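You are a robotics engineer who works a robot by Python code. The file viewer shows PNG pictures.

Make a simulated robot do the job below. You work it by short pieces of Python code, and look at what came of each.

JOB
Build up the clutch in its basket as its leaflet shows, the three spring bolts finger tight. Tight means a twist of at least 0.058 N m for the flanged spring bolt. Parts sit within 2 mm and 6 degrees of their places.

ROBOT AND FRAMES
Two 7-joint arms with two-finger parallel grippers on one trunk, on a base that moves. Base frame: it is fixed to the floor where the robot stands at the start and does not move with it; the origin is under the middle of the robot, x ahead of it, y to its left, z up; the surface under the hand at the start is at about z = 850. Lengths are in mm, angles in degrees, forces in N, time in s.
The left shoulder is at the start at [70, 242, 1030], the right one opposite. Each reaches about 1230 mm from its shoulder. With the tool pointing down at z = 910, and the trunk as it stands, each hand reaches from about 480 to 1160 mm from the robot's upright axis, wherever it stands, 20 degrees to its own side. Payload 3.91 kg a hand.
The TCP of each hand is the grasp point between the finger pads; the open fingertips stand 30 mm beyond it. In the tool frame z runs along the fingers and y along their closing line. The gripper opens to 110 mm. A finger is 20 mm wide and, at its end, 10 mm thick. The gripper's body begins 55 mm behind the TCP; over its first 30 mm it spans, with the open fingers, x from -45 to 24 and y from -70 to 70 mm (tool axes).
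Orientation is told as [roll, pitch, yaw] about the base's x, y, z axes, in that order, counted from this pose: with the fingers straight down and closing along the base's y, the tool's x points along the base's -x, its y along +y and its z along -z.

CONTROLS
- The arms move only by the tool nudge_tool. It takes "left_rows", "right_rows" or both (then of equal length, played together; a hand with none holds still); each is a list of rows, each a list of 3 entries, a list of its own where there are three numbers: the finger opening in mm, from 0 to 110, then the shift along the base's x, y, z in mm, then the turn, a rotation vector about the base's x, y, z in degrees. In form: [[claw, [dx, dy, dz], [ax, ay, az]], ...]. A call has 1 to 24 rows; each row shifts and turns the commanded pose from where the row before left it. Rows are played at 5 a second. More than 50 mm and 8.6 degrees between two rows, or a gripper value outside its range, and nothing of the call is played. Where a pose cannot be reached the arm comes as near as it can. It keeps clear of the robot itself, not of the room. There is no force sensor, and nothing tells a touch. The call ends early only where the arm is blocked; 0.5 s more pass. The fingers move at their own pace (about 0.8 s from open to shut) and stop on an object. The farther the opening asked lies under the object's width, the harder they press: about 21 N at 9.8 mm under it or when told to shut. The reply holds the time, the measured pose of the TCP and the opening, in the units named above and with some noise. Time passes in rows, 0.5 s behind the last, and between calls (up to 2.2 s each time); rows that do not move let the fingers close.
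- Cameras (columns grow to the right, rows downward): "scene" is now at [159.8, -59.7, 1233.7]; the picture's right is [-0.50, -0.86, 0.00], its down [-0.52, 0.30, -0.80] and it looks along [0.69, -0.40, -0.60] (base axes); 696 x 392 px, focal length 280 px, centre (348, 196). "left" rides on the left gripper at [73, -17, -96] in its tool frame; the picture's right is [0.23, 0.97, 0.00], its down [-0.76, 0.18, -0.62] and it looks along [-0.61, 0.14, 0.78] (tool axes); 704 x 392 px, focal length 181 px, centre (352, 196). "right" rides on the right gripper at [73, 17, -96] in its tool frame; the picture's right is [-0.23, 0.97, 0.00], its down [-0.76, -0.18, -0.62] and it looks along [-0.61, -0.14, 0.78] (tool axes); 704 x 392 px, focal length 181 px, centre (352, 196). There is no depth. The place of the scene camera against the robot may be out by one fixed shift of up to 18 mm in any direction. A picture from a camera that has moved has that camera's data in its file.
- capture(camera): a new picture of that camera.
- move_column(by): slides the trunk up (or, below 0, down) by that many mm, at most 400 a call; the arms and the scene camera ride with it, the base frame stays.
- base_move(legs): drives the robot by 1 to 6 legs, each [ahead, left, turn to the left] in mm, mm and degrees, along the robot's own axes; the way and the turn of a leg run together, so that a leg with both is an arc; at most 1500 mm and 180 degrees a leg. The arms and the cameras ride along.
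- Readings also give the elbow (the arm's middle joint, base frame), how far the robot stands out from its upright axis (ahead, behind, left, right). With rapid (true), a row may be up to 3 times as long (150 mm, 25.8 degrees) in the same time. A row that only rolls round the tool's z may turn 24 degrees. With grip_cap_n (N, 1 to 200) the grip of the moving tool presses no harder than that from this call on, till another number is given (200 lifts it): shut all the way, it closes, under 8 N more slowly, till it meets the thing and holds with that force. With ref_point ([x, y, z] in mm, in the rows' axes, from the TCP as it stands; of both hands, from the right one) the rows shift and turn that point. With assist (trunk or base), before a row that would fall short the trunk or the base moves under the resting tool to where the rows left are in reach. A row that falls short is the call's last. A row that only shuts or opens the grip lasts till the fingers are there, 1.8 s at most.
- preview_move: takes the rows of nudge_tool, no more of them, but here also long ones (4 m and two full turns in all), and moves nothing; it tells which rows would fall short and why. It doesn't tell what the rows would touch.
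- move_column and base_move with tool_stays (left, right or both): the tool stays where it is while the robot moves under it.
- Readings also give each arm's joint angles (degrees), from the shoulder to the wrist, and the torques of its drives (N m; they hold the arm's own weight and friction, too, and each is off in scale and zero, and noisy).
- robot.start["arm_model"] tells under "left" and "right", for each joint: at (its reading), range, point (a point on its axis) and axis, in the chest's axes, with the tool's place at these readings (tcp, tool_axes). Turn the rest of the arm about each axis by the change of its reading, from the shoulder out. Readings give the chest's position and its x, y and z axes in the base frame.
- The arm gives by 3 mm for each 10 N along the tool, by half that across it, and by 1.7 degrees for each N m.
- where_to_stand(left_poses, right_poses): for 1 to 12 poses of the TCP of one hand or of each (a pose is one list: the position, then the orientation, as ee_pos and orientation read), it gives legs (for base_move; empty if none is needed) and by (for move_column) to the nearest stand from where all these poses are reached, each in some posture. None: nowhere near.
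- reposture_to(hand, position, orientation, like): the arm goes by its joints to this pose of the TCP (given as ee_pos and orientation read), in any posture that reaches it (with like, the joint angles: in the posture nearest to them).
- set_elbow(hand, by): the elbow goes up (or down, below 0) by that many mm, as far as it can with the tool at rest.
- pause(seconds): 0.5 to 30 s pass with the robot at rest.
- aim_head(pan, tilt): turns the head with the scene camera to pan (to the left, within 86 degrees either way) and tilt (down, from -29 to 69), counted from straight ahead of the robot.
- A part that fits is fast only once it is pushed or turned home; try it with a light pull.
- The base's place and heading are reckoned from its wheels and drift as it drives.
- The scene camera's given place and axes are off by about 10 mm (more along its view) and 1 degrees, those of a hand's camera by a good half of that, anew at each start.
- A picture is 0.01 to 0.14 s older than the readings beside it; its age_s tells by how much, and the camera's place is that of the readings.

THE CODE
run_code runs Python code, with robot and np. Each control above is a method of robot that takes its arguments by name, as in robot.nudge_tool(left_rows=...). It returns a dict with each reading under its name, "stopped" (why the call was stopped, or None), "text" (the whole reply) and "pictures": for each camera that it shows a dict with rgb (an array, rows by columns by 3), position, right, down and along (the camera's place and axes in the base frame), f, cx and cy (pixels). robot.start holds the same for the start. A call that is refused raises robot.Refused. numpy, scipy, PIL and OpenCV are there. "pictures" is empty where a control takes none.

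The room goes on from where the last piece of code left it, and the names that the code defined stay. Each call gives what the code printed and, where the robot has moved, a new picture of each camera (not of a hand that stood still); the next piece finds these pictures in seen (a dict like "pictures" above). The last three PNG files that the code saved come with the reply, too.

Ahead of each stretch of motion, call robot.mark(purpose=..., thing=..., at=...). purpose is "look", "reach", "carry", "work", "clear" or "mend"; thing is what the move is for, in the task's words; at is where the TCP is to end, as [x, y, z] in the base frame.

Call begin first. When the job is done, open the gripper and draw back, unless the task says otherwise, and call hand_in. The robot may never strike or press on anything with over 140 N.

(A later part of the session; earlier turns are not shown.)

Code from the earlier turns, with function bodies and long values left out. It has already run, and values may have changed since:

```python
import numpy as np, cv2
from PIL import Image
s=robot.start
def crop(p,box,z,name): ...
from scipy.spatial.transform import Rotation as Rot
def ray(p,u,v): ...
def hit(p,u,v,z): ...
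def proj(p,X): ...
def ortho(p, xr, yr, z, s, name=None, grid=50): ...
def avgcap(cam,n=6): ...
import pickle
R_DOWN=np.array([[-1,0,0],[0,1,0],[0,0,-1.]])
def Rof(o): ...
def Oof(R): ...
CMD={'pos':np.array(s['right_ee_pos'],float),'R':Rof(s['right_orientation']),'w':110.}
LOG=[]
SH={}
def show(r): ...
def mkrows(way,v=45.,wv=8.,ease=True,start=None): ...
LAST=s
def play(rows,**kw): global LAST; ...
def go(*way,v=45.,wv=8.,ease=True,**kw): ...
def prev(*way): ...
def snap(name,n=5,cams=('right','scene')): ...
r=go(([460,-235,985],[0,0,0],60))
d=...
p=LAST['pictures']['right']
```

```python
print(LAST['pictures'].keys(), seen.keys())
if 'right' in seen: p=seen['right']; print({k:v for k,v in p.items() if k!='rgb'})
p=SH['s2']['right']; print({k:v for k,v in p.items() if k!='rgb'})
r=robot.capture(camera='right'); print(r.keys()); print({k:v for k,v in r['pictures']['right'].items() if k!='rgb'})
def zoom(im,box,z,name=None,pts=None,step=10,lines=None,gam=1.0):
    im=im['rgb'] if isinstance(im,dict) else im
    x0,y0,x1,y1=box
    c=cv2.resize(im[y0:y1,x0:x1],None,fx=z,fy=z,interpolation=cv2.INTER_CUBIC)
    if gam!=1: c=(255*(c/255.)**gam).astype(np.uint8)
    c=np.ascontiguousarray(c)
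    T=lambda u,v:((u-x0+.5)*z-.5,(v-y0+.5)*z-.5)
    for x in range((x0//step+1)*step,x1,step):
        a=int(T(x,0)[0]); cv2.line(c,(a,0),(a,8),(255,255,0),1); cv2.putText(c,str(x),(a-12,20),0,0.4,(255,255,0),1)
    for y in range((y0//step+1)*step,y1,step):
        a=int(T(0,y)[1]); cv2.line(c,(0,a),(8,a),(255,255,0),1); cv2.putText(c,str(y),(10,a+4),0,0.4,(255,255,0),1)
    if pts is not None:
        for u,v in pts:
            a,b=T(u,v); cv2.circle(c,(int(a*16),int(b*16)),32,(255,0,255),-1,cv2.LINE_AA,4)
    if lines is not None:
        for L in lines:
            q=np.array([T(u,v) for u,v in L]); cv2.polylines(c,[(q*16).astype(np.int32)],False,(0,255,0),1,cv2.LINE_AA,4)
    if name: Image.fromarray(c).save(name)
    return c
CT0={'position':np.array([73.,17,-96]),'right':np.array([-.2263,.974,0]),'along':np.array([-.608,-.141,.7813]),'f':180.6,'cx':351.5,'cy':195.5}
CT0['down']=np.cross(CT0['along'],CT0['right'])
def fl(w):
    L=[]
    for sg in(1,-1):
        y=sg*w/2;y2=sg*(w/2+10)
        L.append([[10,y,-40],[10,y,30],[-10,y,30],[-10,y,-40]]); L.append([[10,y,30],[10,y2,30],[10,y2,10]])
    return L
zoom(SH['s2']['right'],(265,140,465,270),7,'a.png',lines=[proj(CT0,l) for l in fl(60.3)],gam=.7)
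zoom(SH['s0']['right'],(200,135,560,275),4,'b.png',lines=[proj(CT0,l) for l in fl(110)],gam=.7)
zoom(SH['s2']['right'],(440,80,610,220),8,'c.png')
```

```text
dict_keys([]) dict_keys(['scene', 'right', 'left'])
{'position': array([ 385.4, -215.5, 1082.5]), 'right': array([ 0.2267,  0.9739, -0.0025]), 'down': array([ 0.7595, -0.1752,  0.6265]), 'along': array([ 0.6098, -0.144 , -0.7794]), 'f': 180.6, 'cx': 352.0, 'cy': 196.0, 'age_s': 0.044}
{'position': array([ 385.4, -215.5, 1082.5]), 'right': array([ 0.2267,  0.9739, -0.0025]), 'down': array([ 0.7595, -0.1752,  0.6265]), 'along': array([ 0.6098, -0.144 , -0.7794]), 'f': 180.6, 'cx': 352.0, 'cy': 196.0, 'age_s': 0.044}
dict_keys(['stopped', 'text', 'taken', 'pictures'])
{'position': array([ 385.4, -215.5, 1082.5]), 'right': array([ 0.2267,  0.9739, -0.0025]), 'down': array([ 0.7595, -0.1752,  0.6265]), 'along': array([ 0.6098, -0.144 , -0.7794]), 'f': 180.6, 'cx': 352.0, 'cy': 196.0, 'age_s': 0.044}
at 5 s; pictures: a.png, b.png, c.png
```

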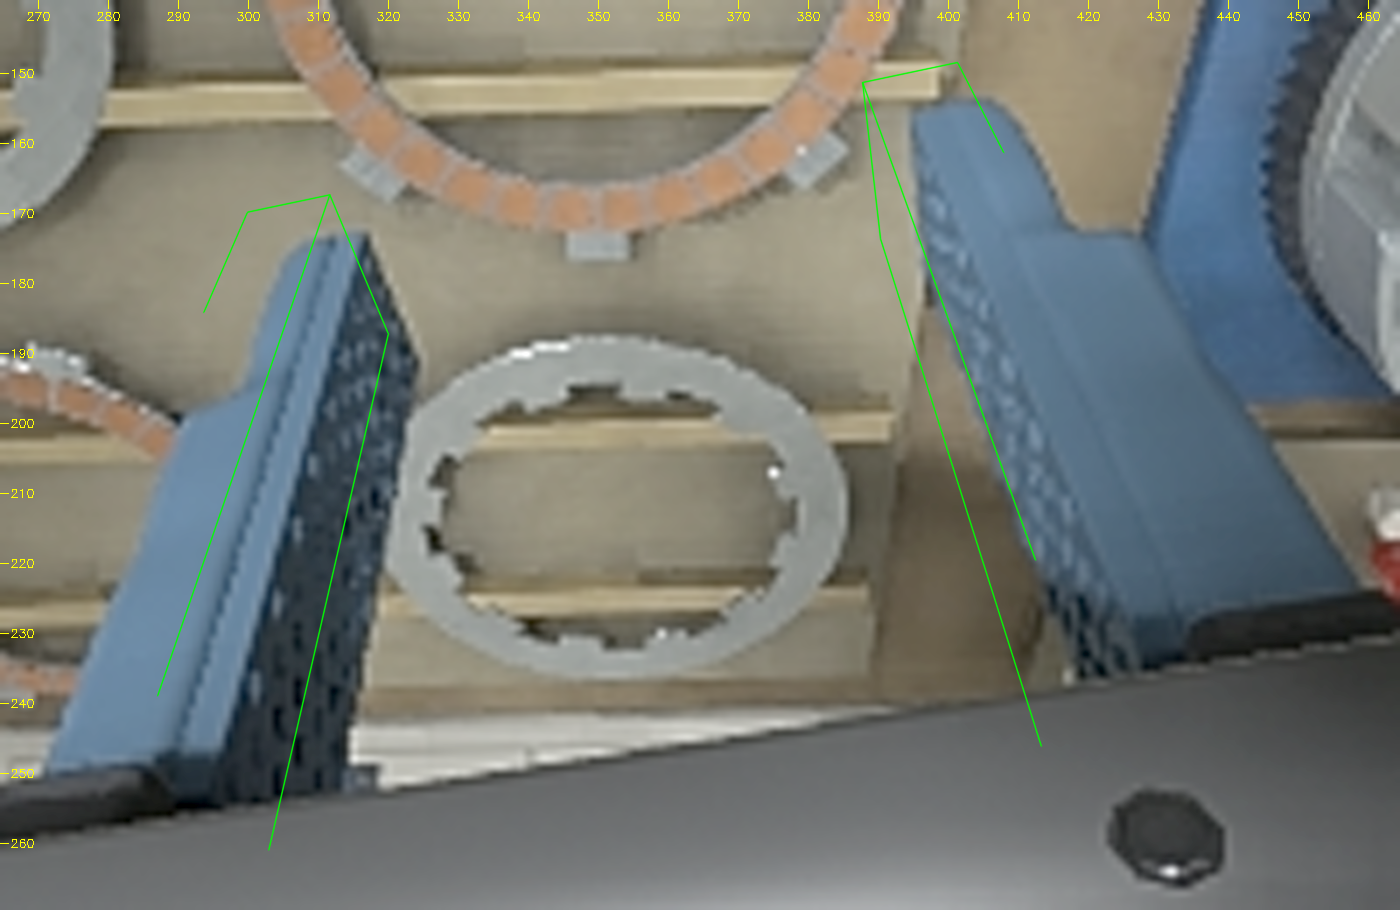

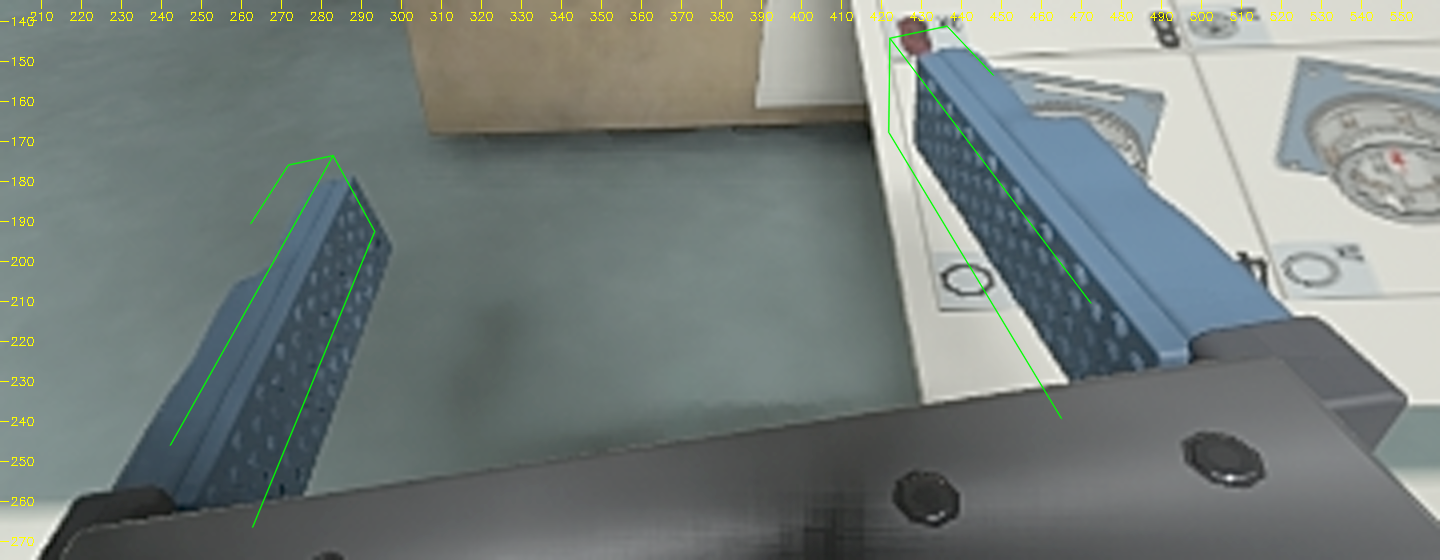

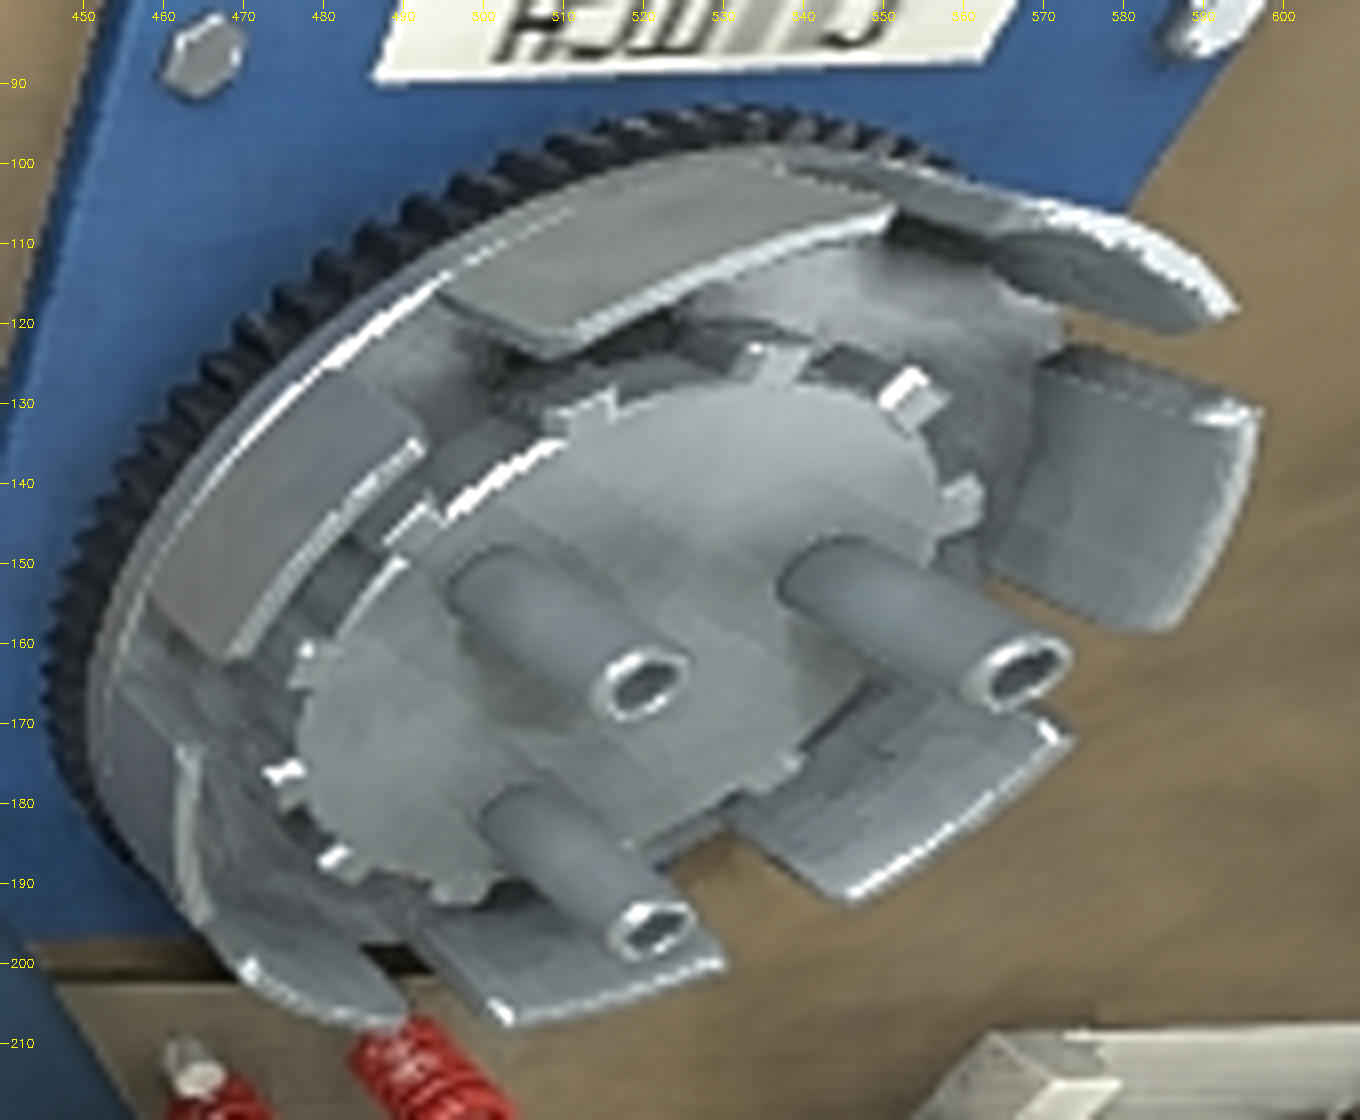

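```python
from scipy.optimize import least_squares
from scipy.ndimage import map_coordinates, gaussian_filter
for k,d in SH.items(): print(k,d['right']['position'],d['cmd']['pos'],d['scene']['position'],d['scene']['along'])
def orth(M):
    U,_,V=np.linalg.svd(M); return U@V
def camR(p): return orth(np.stack([p['right'],p['down'],p['along']],1))
MR=orth(np.mean([Rof(d['r']['right_orientation']).T@camR(d['right']) for d in SH.values()],0)); MT=np.array([73.,17,-96])
print(MR)
def toolpose(p):
    R=camR(p)@MR.T; return p['position']-R@MT,R
for k,d in SH.items():
    t,R=toolpose(d['right']); print(k,t.round(1),Oof(R).round(2),d['r']['right_ee_pos'])
CAL=np.zeros(6)
def corr(p,c=None):
    c=CAL if c is None else c
    R=camR(p); R2=R@Rot.from_rotvec(c[:3],degrees=True).as_matrix()
    return {'rgb':p['rgb'],'position':p['position']+R@c[3:6],'right':R2[:,0],'down':R2[:,1],'along':R2[:,2],'f':p['f'],'cx':p['cx']-.5,'cy':p['cy']-.5}
def samp(im,uv):
    return np.stack([map_coordinates(im[...,c].astype(float),[uv[...,1],uv[...,0]],order=1,mode='nearest') for c in range(3)],-1)
def blue_mask(p):
    im=p['rgb'].astype(int); m=(im[...,2]-im[...,0]>28)
    H,W=m.shape; U,V=np.meshgrid(np.arange(W),np.arange(H))
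    m|=V>268-(U-200)*0.14-2
    return cv2.dilate(m.astype(np.uint8),np.ones((7,7),np.uint8))>0
def circ(c,r,a): return np.stack([c[0]+r*np.cos(a),c[1]+r*np.sin(a),np.full_like(a,c[2])],-1)
def padpts(p,c,r=50,dr=9,n=96,mask=None):
    a=np.arange(n)*2*np.pi/n; out=[]
    for it in range(1):
        rs=np.arange(r-dr,r+dr,.2)
        for ai in a:
            X=np.concatenate([circ(c,rs,np.full_like(rs,ai+da))[None] for da in np.linspace(-.09,.09,9)])
            uv=proj(p,X)
            if uv.min()<1 or uv[...,0].max()>702 or uv[...,1].max()>390: continue
            if mask is not None and mask[uv[...,1].astype(int),uv[...,0].astype(int)].any(): continue
            s_=samp(p['rgb'],uv).mean(0); o=(s_[:,0]-s_[:,1])/(s_.sum(1)/3+10)
            if o.max()<.2: continue
            w=np.clip(o-(.1+(o.max()-.1)*.35),0,None)
            if w[0]>0 or w[-1]>0: continue
            rr=(w*rs).sum()/w.sum()
            out.append(proj(p,circ(c,rr,np.array([ai])))[0])
    return np.array(out)
F0={'F1':[456,-239],'F2':[566,-402],'F3':[404,-510]}
for k in('s0','s1','s2'):
    p=corr(SH[k]['right']); m=blue_mask(p)
    for f,c in F0.items():
        c=np.array(c+[870.])
        for it in range(3):
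            q=padpts(p,c,mask=m)
            if len(q)<12: break
            X=np.array([hit(p,u,v,870) for u,v in q])
            so=least_squares(lambda x:np.hypot(X[:,0]-x[0],X[:,1]-x[1])-x[2],[c[0],c[1],50],loss='soft_l1',f_scale=.3); c[:2]=so.x[:2]
        if len(q)>=12: print(k,f,len(q),so.x.round(2),so.fun.std().round(2))
```

```text
s0 [ 614.3 -542.  1241.2] [ 686.  -557.9 1145.6] [ 159.8  -59.7 1233.7] [ 0.6913 -0.4031 -0.5997]
s1 [ 424.7 -411.3 1157.5] [ 500. -430. 1060.] [ 158.4  -59.5 1233.9] [ 0.6919 -0.4033 -0.5988]
s2 [ 385.4 -215.5 1082.5] [ 460. -235.  985.] [ 159.1  -57.9 1235.2] [ 0.6917 -0.4039 -0.5987]
[[-2.25915346e-01 -7.61063994e-01 -6.08065666e-01]
 [ 9.74146698e-01 -1.76937095e-01 -1.40468770e-01]
 [-6.83649748e-04 -6.24079211e-01  7.81360781e-01]]
s0 [ 687.2 -559.  1145.1] [ 0.08  0.06 -0.1 ] [686.0, -557.9, 1145.6]
s1 [ 497.6 -428.1 1061.4] [ 0.13  0.07 -0.05] [497.7, -429.9, 1061.1]
s2 [ 458.6 -232.9  986.7] [-0.22 -0.13 -0.05] [458.4, -231.6, 986.2]
s0 F2 30 [ 569.09 -404.43   51.05] 0.06
s1 F1 66 [ 456.94 -238.12   50.73] 0.09
s1 F2 96 [ 566.17 -400.94   50.94] 0.15
s1 F3 72 [ 402.56 -510.27   51.21] 0.09
s2 F1 96 [ 457.54 -237.25   50.92] 0.09
s2 F2 54 [ 567.75 -401.29   51.04] 0.26
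s2 F3 96 [ 403.8 -511.6   51.5] 0.25
at 5 s; pictures: none, as the robot has not moved
```

```python
OBS=[]
for k in('s0','s1','s2'):
    p=corr(SH[k]['right']); m=blue_mask(p)
    for f,c in {'F1':[457,-237.5],'F2':[567,-401.5],'F3':[403,-511]}.items():
        q=padpts(p,np.array(c+[870.]),r=51,mask=m)
        if len(q)>12: OBS.append((k,f,q))
FP=[('s2',60,1,-1,317.1,172.9),('s2',60,-1,-1,324.6,191.3),('s2',60,1,1,395.0,155.3),
    ('s0',110,1,-1,288.4,179.1),('s0',110,-1,-1,297.6,196.4),('s0',110,1,1,429.4,149.1),('s0',110,-1,1,428.4,170.4)]
CT={'position':MT,'right':MR[:,0],'down':MR[:,1],'along':MR[:,2],'f':180.6,'cx':352.,'cy':196.,'rgb':None}
def res(x,wf=1,sp=.4,sr=.05):
    c=x[:6]; z=x[6]; r=x[7]; a=x[8]; C={'F1':x[9:11],'F2':x[11:13],'F3':x[13:15]}
    dp={k:x[15+6*i:21+6*i] for i,k in enumerate(('s0','s1','s2'))}
    out=[]
    for k,f,q in OBS:
        p=corr(SH[k]['right'],c+dp[k])
        d=p['along']+np.outer((q[:,0]-p['cx'])/p['f'],p['right'])+np.outer((q[:,1]-p['cy'])/p['f'],p['down'])
        X=p['position']+d*((z-p['position'][2])/d[:,2])[:,None]
        out.append((np.hypot(X[:,0]-C[f][0],X[:,1]-C[f][1])-r)/.3)
    ct=corr(CT,c)
    for k,w,sx,sy,u,v in FP: out.append(wf*(proj(ct,[sx*a,sy*w/2,30])-[u,v])/.5)
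    for k in dp: out.append(dp[k]/np.array([sr]*3+[sp]*3))
    out.append(c/np.array([.6]*3+[5]*3)); out.append([(a-10)/.7])
    return np.concatenate(out)
x0=np.array([0,0,0,0,0,0,870,51,10,457,-237,567,-401,403,-511]+[0]*18,float)
for wf in(0,1):
    so=least_squares(res,x0,kwargs={'wf':wf},loss='soft_l1')
    sd=np.sqrt(np.diag(np.linalg.inv(so.jac.T@so.jac)))
    print(so.x[:15].round(2),'\n',sd[:15].round(2),'\n',so.x[15:].round(2),so.cost)
    print(res(so.x)[-39:-25].round(1))
```

```text
[-0.0000e+00  2.1000e-01  2.5000e-01 -1.0000e-02  1.7000e-01 -2.8000e-01
  8.6807e+02  5.1450e+01  1.0000e+01  4.5846e+02 -2.3595e+02  5.6877e+02
 -4.0086e+02  4.0356e+02 -5.1078e+02] 
 [0.06 0.09 0.1  5.   5.   5.01 5.03 0.12 0.7  5.03 5.03 5.04 5.03 5.04
 5.04] 
 [ 0.04  0.01  0.    0.13 -0.28 -0.25 -0.07 -0.   -0.03 -1.16  0.68  0.34
  0.01 -0.01  0.03  0.33 -0.12 -0.05] 61.3935273234256
[-12.4 -11.2 -10.5  -8.3 -17.1  -8.4 -12.9 -11.2 -10.4  -7.9 -17.4 -10.8
 -15.8  -6.5]
[ 0.0000e+00  1.7000e-01  3.0000e-01 -5.3000e+00 -3.7400e+00  2.0900e+00
  8.6377e+02  5.1450e+01  9.3000e+00  4.5583e+02 -2.4066e+02  5.6595e+02
 -4.0569e+02  4.0062e+02 -5.1542e+02] 
 [0.06 0.09 0.09 0.3  0.25 0.54 0.86 0.14 0.22 0.57 0.75 0.65 0.54 0.6
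 0.77] 
 [ 0.05  0.01 -0.01  0.06 -0.38 -0.28 -0.08 -0.   -0.03 -1.07  0.61  0.27
  0.   -0.    0.03  0.53 -0.06  0.  ] 66.43851201713375
[ 0.7 -0.6  0.8 -0.6 -1.1  2.2 -0.9 -0.5 -0.3 -0.1  0.1 -0.1  0.4  0.9]
at 5 s; pictures: none, as the robot has not moved
```

```python
CAL=so.x[:6].copy()
DP={k:so.x[15+6*i:21+6*i].copy() for i,k in enumerate(('s0','s1','s2'))}
def cam(k): return corr(SH[k]['right'],CAL+DP.get(k,0))
zoom(SH['s1']['right'],(554,0,704,140),9,'a.png')
ortho(cam('s2'),(385,530),(-460,-165),863.8,4.6,'b.png',grid=10)
zoom(SH['s1']['right'],(495,130,625,200),10,'c.png')
```

```text
at 5 s; pictures: a.png, b.png, c.png
```

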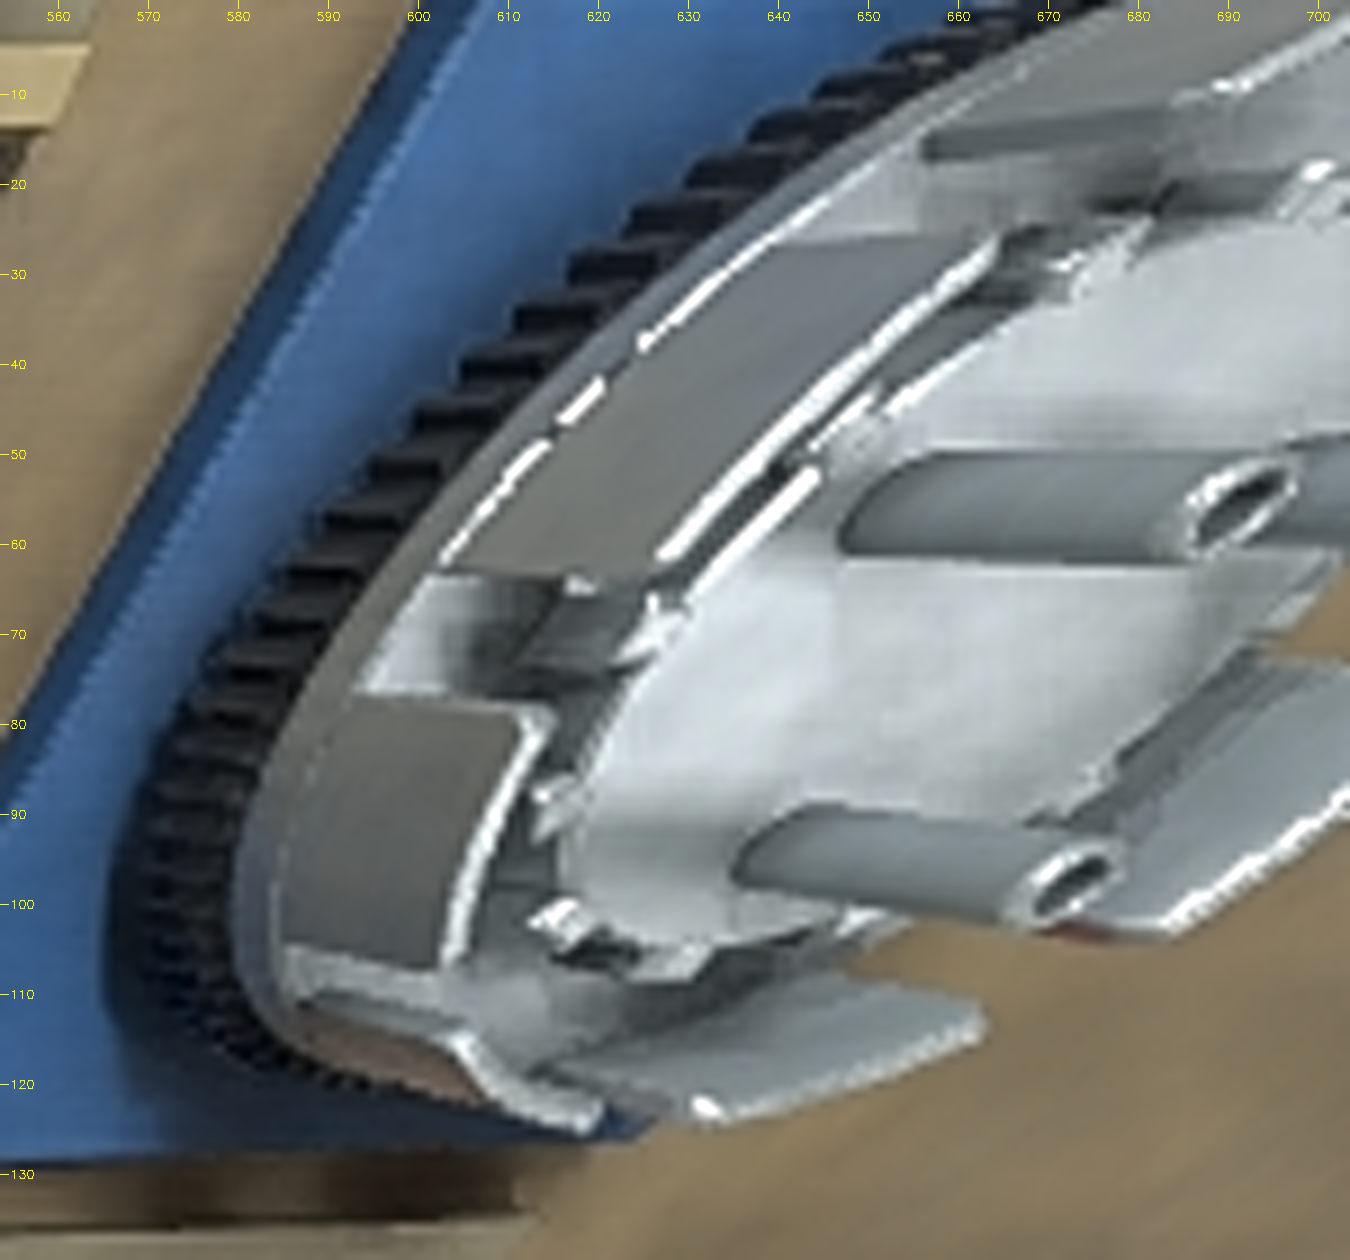

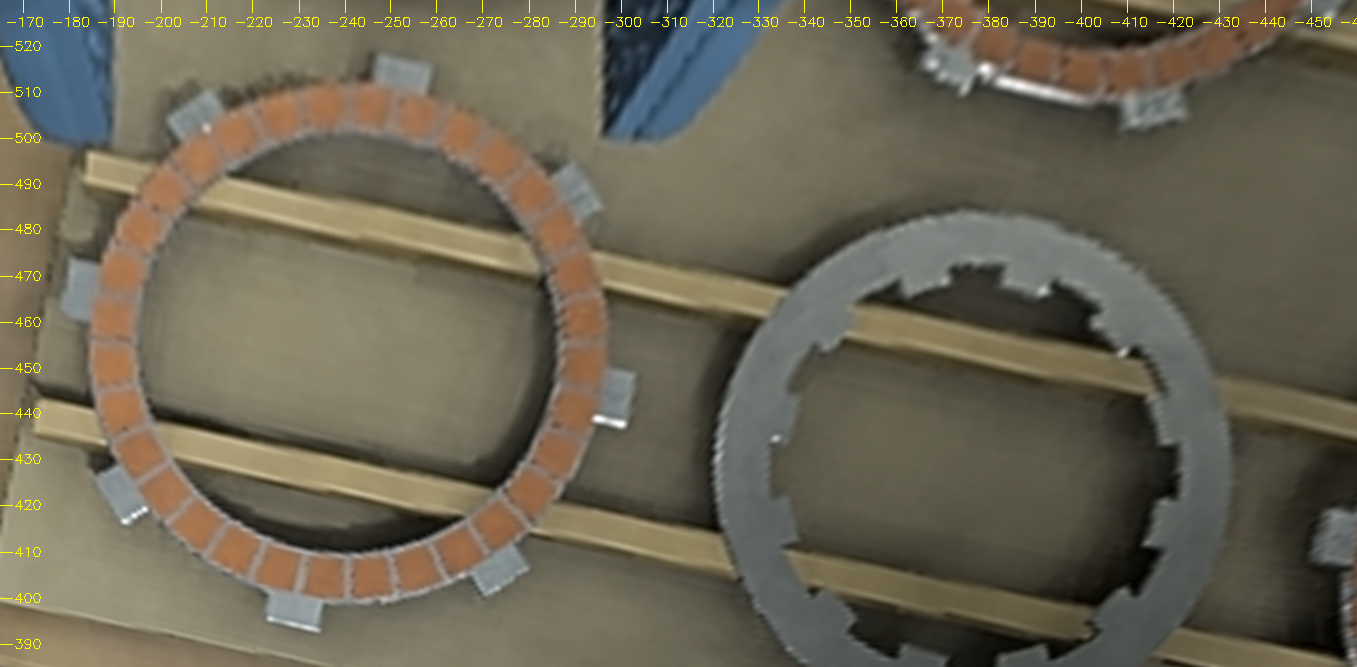

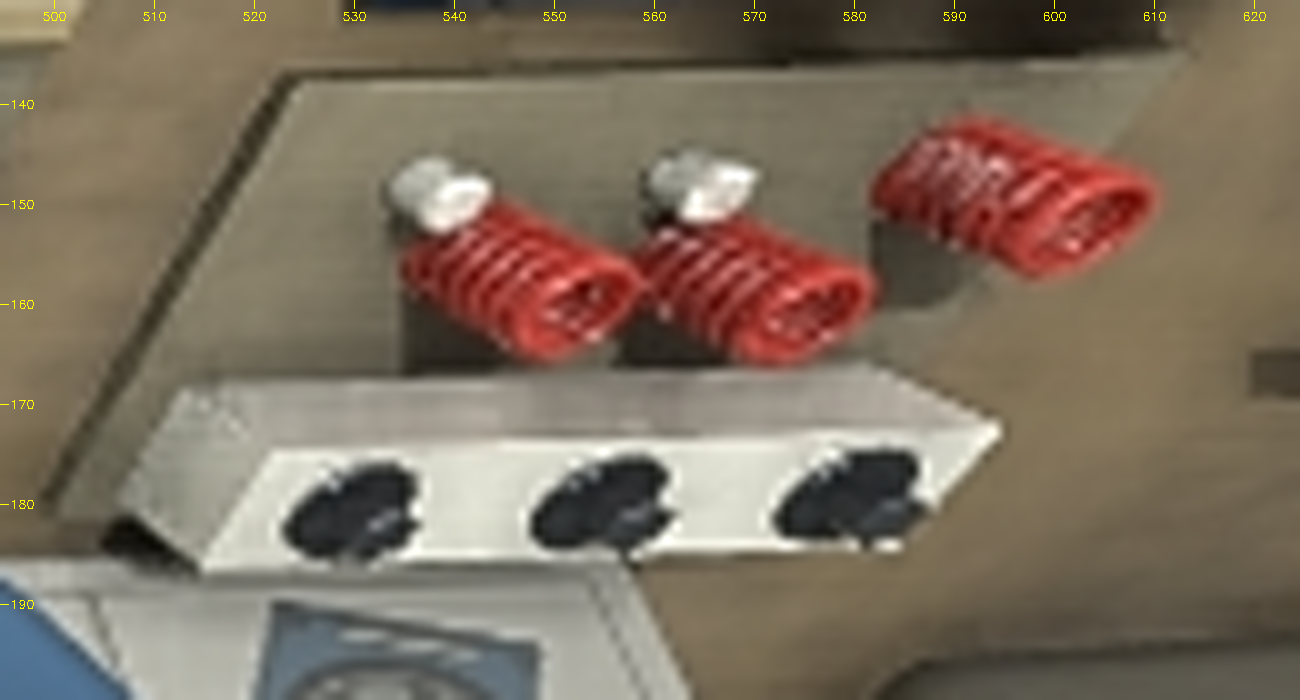

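```python
def tri(obs):
    A=np.zeros((3,3));b=np.zeros(3)
    for p,u,v in obs:
        d=ray(p,u,v); M=np.eye(3)-np.outer(d,d); A+=M; b+=M@p['position']
    X=np.linalg.solve(A,b)
    return X.round(1),[np.round(proj(p,X)-[u,v],1).tolist() for p,u,v in obs]
c1,c2=cam('s1'),cam('s2')
for n,a,b in [('postA',(691.3,55.5),(520.2,165.0)),('postB',(672.5,97.5),(521,195.5)),('w1',(663.5,26),(492,135)),('w2',(627,62),(469,161)),('w3',(613,78.5),(463,173)),('w4',(604,106.5),(465,195)),
   ('w5',(662,113.5),(530,200)),('w6',(632,123),(503,206.8)),('floor',(655,17),(493.5,116)),('tooth',(615,102),(481,187)),('tooth2',(614,89),(475,177)),
   ('boardc',(562.5,4.5),(406.5,100)),('spr',(602.5,151.8),(499,222))]:
    print(n,tri([(c1,*a),(c2,*b)]))
ortho(c2,(440,620),(-150,30),905,5,'a.png',grid=10)
ortho(c1,(440,620),(-150,30),905,5,'b.png',grid=10)
```

```text
postA (array([504.9, -79.7, 923.9]), [[-0.1, -0.1], [0.1, 0.1]])
postB (array([547.4, -65.7, 923.9]), [[-0.2, -0.1], [0.1, 0.1]])
w1 (array([ 476.1, -101.4,  905.3]), [[0.4, 0.4], [-0.3, -0.4]])
w2 (array([ 502. , -117.6,  904.9]), [[-0.2, -0.2], [0.2, 0.2]])
w3 (array([ 517.5, -120.9,  903.5]), [[-0.1, -0.1], [0.1, 0.1]])
w4 (array([ 549.4, -115.4,  906.1]), [[-0.1, -0.1], [0.1, 0.1]])
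w5 (array([577.8, -33.7, 905. ]), [[0.1, 0.1], [-0.1, -0.1]])
w6 (array([583.3, -63.1, 904.5]), [[0.0, 0.0], [-0.0, -0.0]])
floor (array([469.2, -87.1, 881. ]), [[-0.4, -0.6], [0.4, 0.7]])
tooth (array([552.4, -90. , 893.8]), [[-0.3, -0.2], [0.2, 0.2]])
tooth2 (array([535. , -99.8, 892.9]), [[-0.2, -0.1], [0.1, 0.1]])
boardc (array([ 437.7, -170.1,  857.8]), [[0.1, 0.5], [-0.2, -0.5]])
spr (array([645.4, -38.7, 878.8]), [[1.1, 0.6], [-0.9, -0.8]])
at 5 s; pictures: a.png, b.png
```

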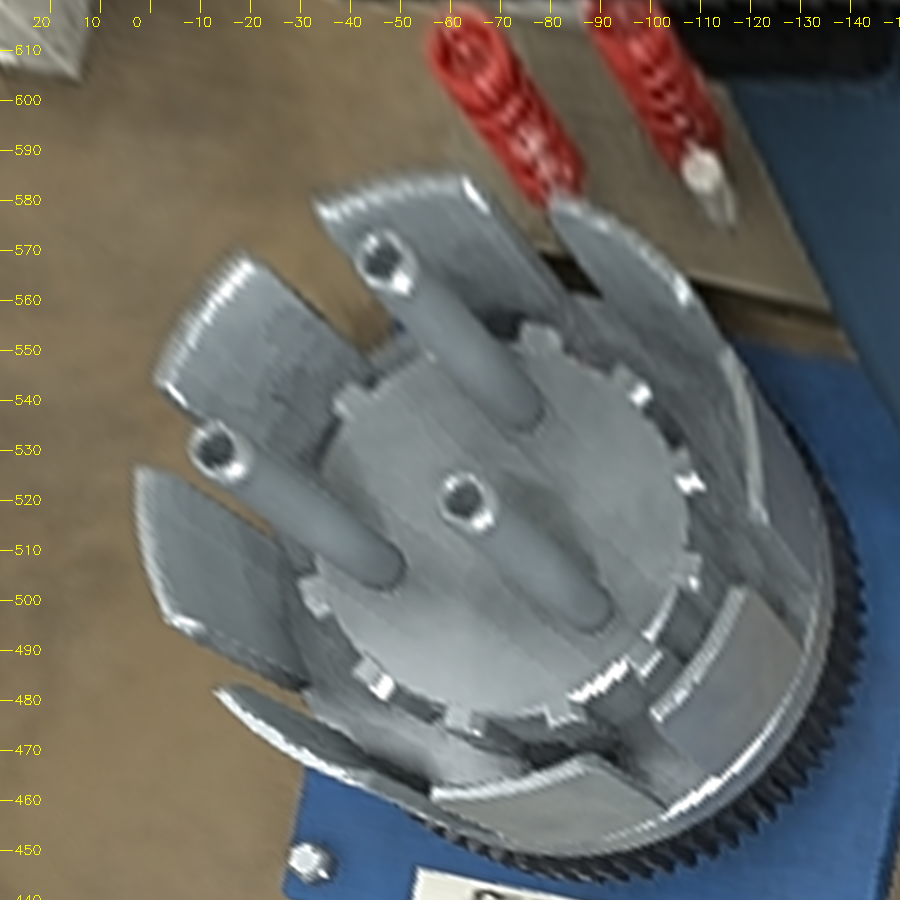

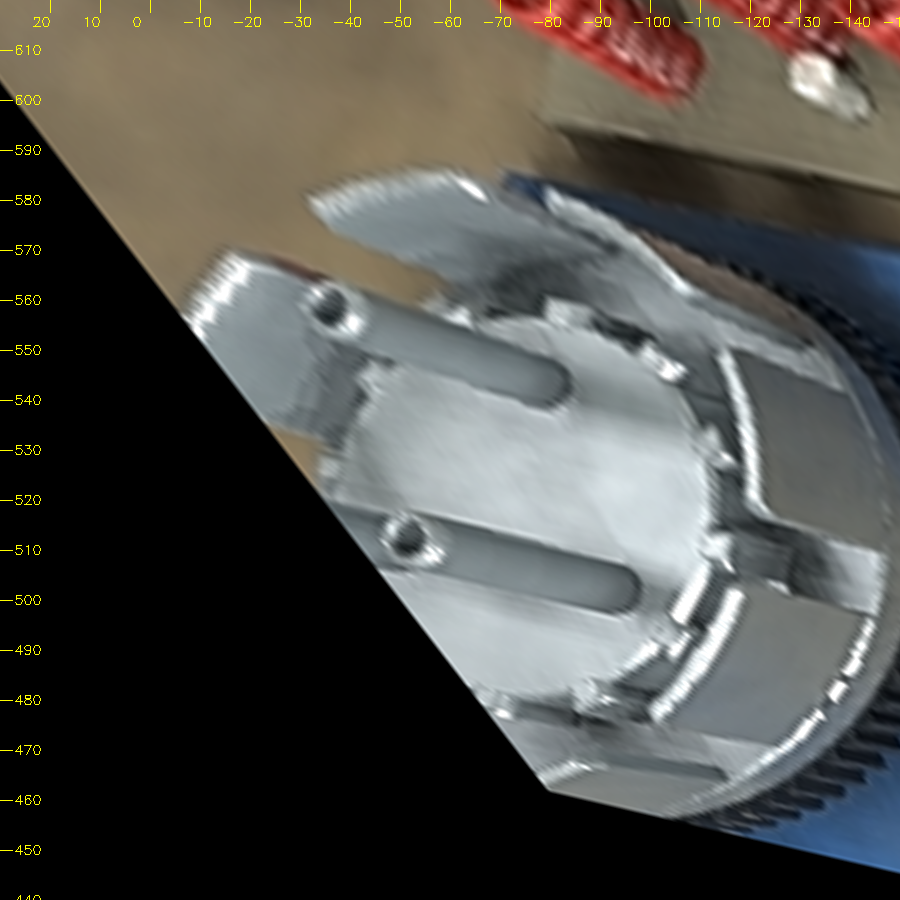

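```python
ct=corr(CT,CAL)
def side(im,x,yr,zr,s):
    ys=np.arange(yr[0],yr[1],1/s); zs=np.arange(zr[0],zr[1],1/s)
    Z,Y=np.meshgrid(zs,ys,indexing='ij')
    uv=proj(ct,np.stack([np.full_like(Y,x),Y,Z],-1)).astype(np.float32)
    o=cv2.remap(im,uv[...,0],uv[...,1],cv2.INTER_CUBIC)
    for y in range(int(np.ceil(yr[0]/5))*5,yr[1],5):
        c=int((y-yr[0])*s); cv2.line(o,(c,0),(c,o.shape[0]),(255,255,0),1) if y%10==0 else None; cv2.putText(o,str(y),(c+2,14),0,0.4,(255,0,0),1)
    for z in range(int(np.ceil(zr[0]/5))*5,zr[1],5):
        c=int((z-zr[0])*s); cv2.line(o,(0,c),(15,c),(255,255,0),1); cv2.putText(o,str(z),(16,c+4),0,0.4,(255,0,0),1)
    return o
o=np.hstack([side(SH['s2']['right']['rgb'],9.3,(-55,-20),(-30,40),10),side(SH['s2']['right']['rgb'],9.3,(20,55),(-30,40),10),side(SH['s1']['right']['rgb'],9.3,(45,80),(-30,40),10)])
Image.fromarray(o).save('a.png')
def basket_lines(b):
    c=b['c']; L=[]
    for i in range(8):
        a0=np.radians(b['slot']+45*i)
        for r in(b['ri'],b['ro']):
            h=np.arcsin(b['sw']/2/r); L.append(circ([*c,b['zw']],r,np.linspace(a0+h,a0+np.pi/4-h,10)))
        for e in(0,-1):
            L.append(np.array([L[-2-(e!=0)][e],L[-1-(e!=0)][e]]))
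    for i in range(12):
        a=np.radians(b['tooth']+30*i); e=np.array([np.cos(a),np.sin(a),0]); t=np.array([-e[1],e[0],0]); o=np.array([*c,b['zh']]); w=b['tw']/2
        h=np.arcsin(w/b['rh']); r0=b['rh']*np.cos(h)
        L.append(np.array([o+e*r0-t*w,o+e*b['rt']-t*w,o+e*b['rt']+t*w,o+e*r0+t*w]))
        L.append(circ(o,b['rh'],np.linspace(a+h,a+np.pi/6-h,5)))
    for i in range(3):
        a=np.radians(b['post']+120*i); o=[c[0]+b['rp']*np.cos(a),c[1]+b['rp']*np.sin(a)]
        L.append(circ([*o,b['zp']],5.5,np.linspace(0,2*np.pi,20))); L.append(circ([*o,b['zh']],5.5,np.linspace(0,2*np.pi,20)))
    L.append(circ([*c,b['zf']],b['ro'],np.linspace(0,2*np.pi,80)))
    return L
print(hit(c2,567,163.5,923.9))
B={'c':[522.3,-60.5],'slot':-12,'ri':59,'ro':62,'sw':16,'zw':905,'tooth':-12,'zh':893.5,'tw':7.5,'rh':40,'rt':44,'post':-12,'rp':26,'zp':923.9,'zf':881}
zoom(c2,(440,80,610,220),8,'b.png',lines=[proj(c2,l) for l in basket_lines(B)])
zoom(c1,(554,0,704,140),8,'c.png',lines=[proj(c1,l) for l in basket_lines(B)])
```

```text
[513.45131861 -36.25394433 923.9       ]
at 5 s; pictures: a.png, b.png, c.png
```

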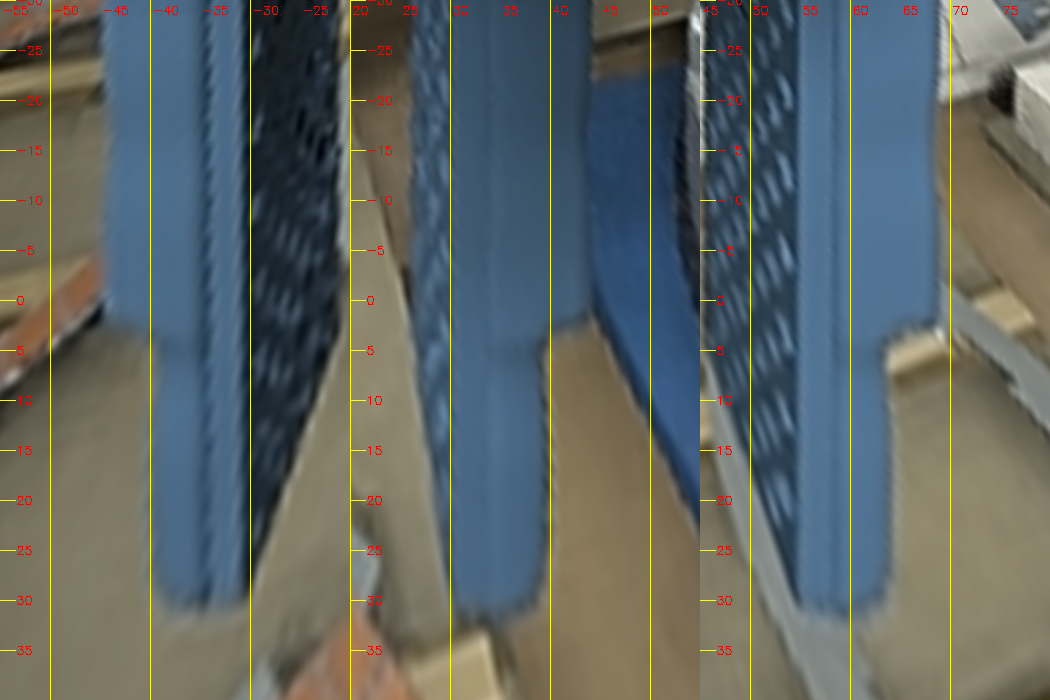

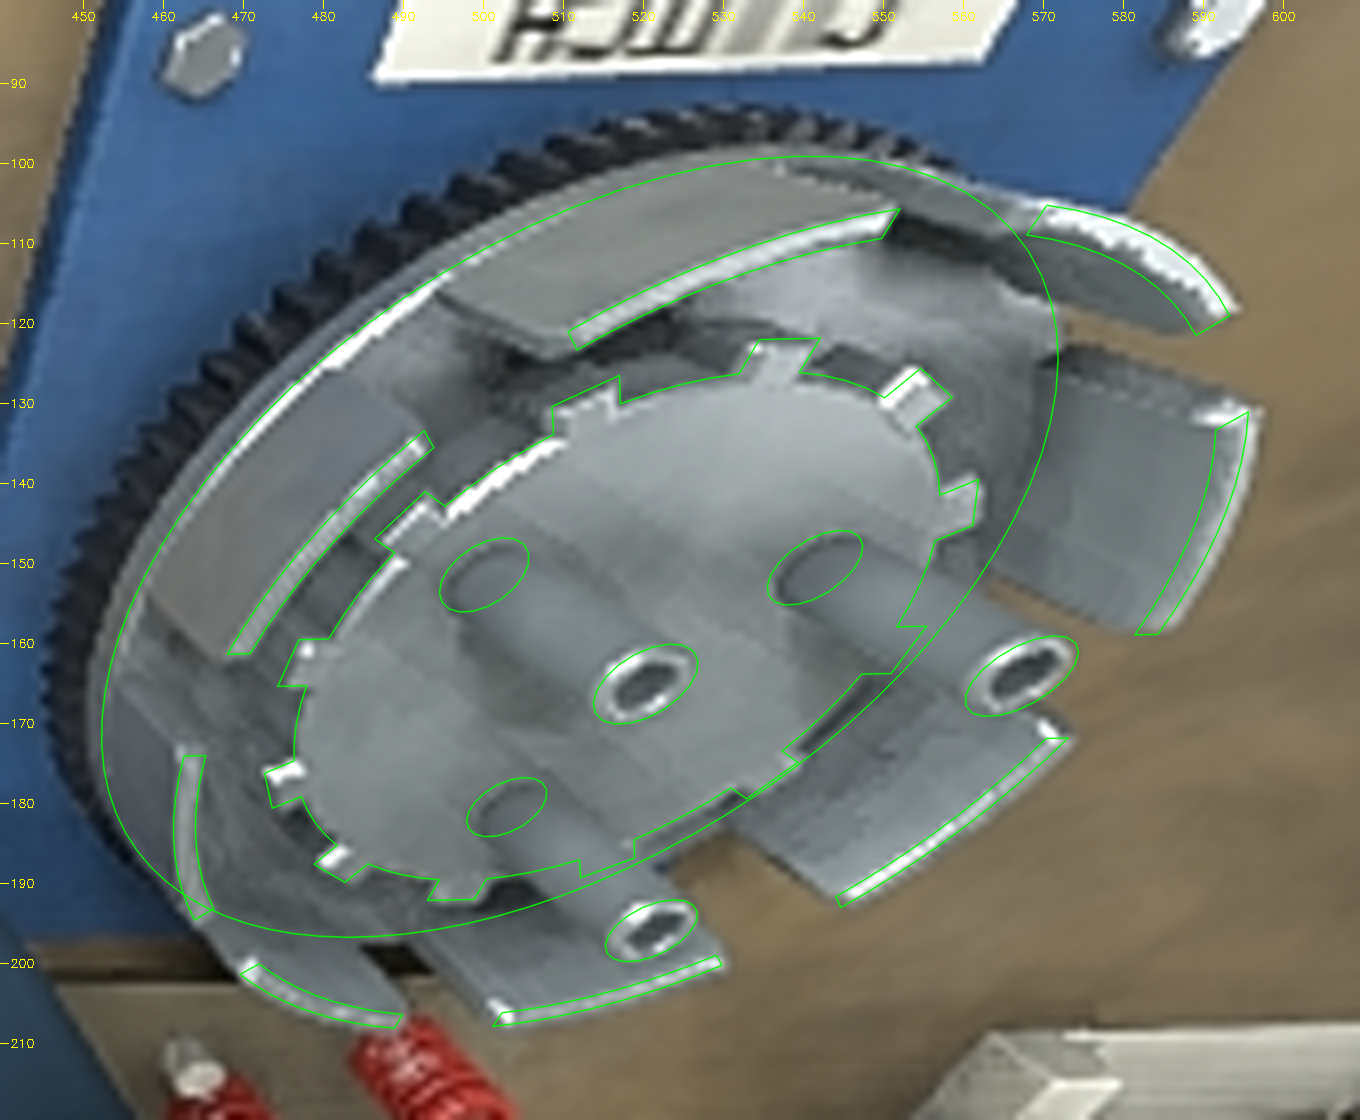

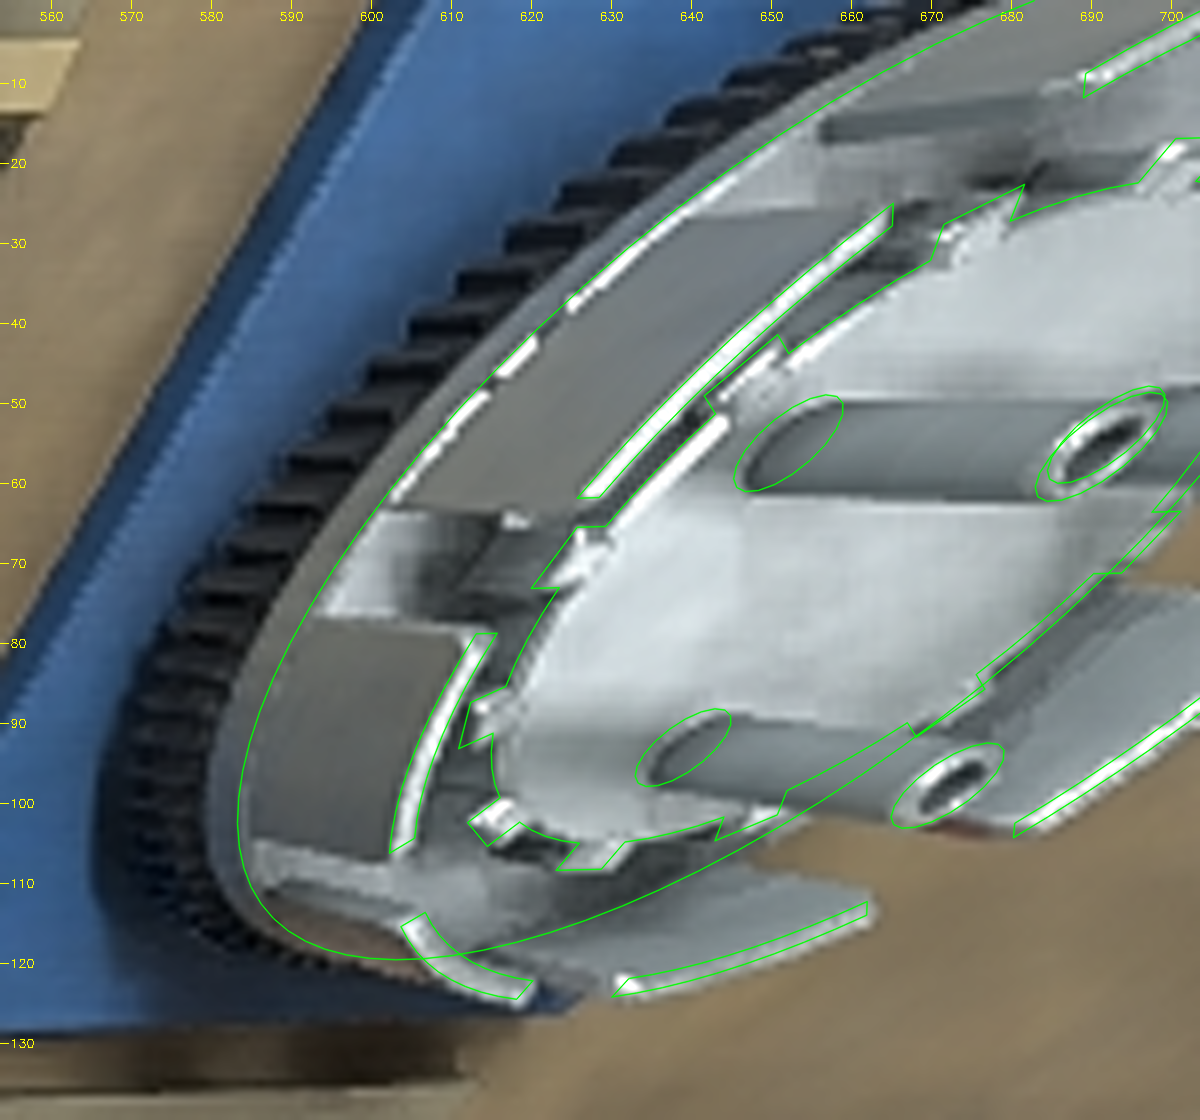

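```python
c0=cam('s0')
def sweep(pa,pb,xr,yr,zs):
    out=[]
    for z in zs:
        A=ortho(pa,xr,yr,z,2,grid=0).astype(np.float32).mean(2); Bq=ortho(pb,xr,yr,z,2,grid=0).astype(np.float32).mean(2)
        A=gaussian_filter(A,1.5)-gaussian_filter(A,8); Bq=gaussian_filter(Bq,1.5)-gaussian_filter(Bq,8)
        out.append((A*Bq).sum()/np.sqrt((A*A).sum()*(Bq*Bq).sum()))
    out=np.array(out); return zs[out.argmax()].round(1),out.max().round(2)
zs=np.arange(840,875,.25)
print('board left edge',sweep(c1,c2,(510,550),(-205,-178),zs))
print('board in F1',sweep(c1,c2,(448,470),(-262,-215),zs))
print('rail in F1',sweep(c1,c2,(468,492),(-262,-222),zs))
print('rail between',sweep(c1,c2,(452,478),(-322,-303),zs))
print('board far edge',sweep(c0,c1,(585,615),(-615,-570),zs))
print('table',sweep(c1,c2,(470,560),(-178,-160),zs))
print('blue',sweep(c1,c2,(560,582),(-158,-135),zs))
def plate_lines(kind,c,ang,Rm=None,top=0):
    L=[]; t=np.linspace(0,2*np.pi,97)
    if kind=='F':
        L.append(circ([0,0,0],46.2,t))
        for i in range(8):
            a=np.radians(ang+45*i); e=np.array([np.cos(a),np.sin(a),0]); n=np.array([-e[1],e[0],0]); w=6.3; h=np.arcsin(w/56.5)
            L.append(np.array([e*56.1-n*w,e*63-n*w,e*63+n*w,e*56.1+n*w])); L.append(circ([0,0,0],56.5,np.linspace(a+h,a+np.pi/4-h,10)))
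    elif kind=='S':
        L.append(circ([0,0,0],56,t))
        for i in range(12):
            a=np.radians(ang+15+30*i); e=np.array([np.cos(a),np.sin(a),0]); n=np.array([-e[1],e[0],0]); w=5.3; h=np.arcsin(w/45)
            L.append(np.array([e*44.7-n*w,e*40.7-n*w,e*40.7+n*w,e*44.7+n*w])); L.append(circ([0,0,0],45,np.linspace(a+h,a+np.pi/6-h,5)))
    else:
        L.append(circ([0,0,0],56.5,t))
        for i in range(3):
            a=np.radians(ang+120*i); L.append(circ([26*np.cos(a),26*np.sin(a),0],6.2,t[::4]))
    if Rm is not None: L=[l@Rm.T for l in L]
    return [l+np.array(c) for l in L]
L=plate_lines('F',[455.8,-240.7,863.8],-11.7)+plate_lines('S',[428.5,-376.8,862.8],-12)
zoom(c2,(170,60,415,185),5,'a.png',lines=[proj(c2,l) for l in L])
zoom(c1,(325,0,560,110),6,'b.png',lines=[proj(c1,l) for l in L])
```

```text
board left edge (np.float64(853.5), np.float32(0.35))
board in F1 (np.float64(853.0), np.float32(0.74))
rail in F1 (np.float64(859.8), np.float32(0.83))
rail between (np.float64(858.8), np.float32(0.81))
board far edge (np.float64(840.8), np.float32(0.12))
table (np.float64(860.8), np.float32(0.13))
blue (np.float64(840.5), np.float32(0.4))
at 5 s; pictures: a.png, b.png
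```

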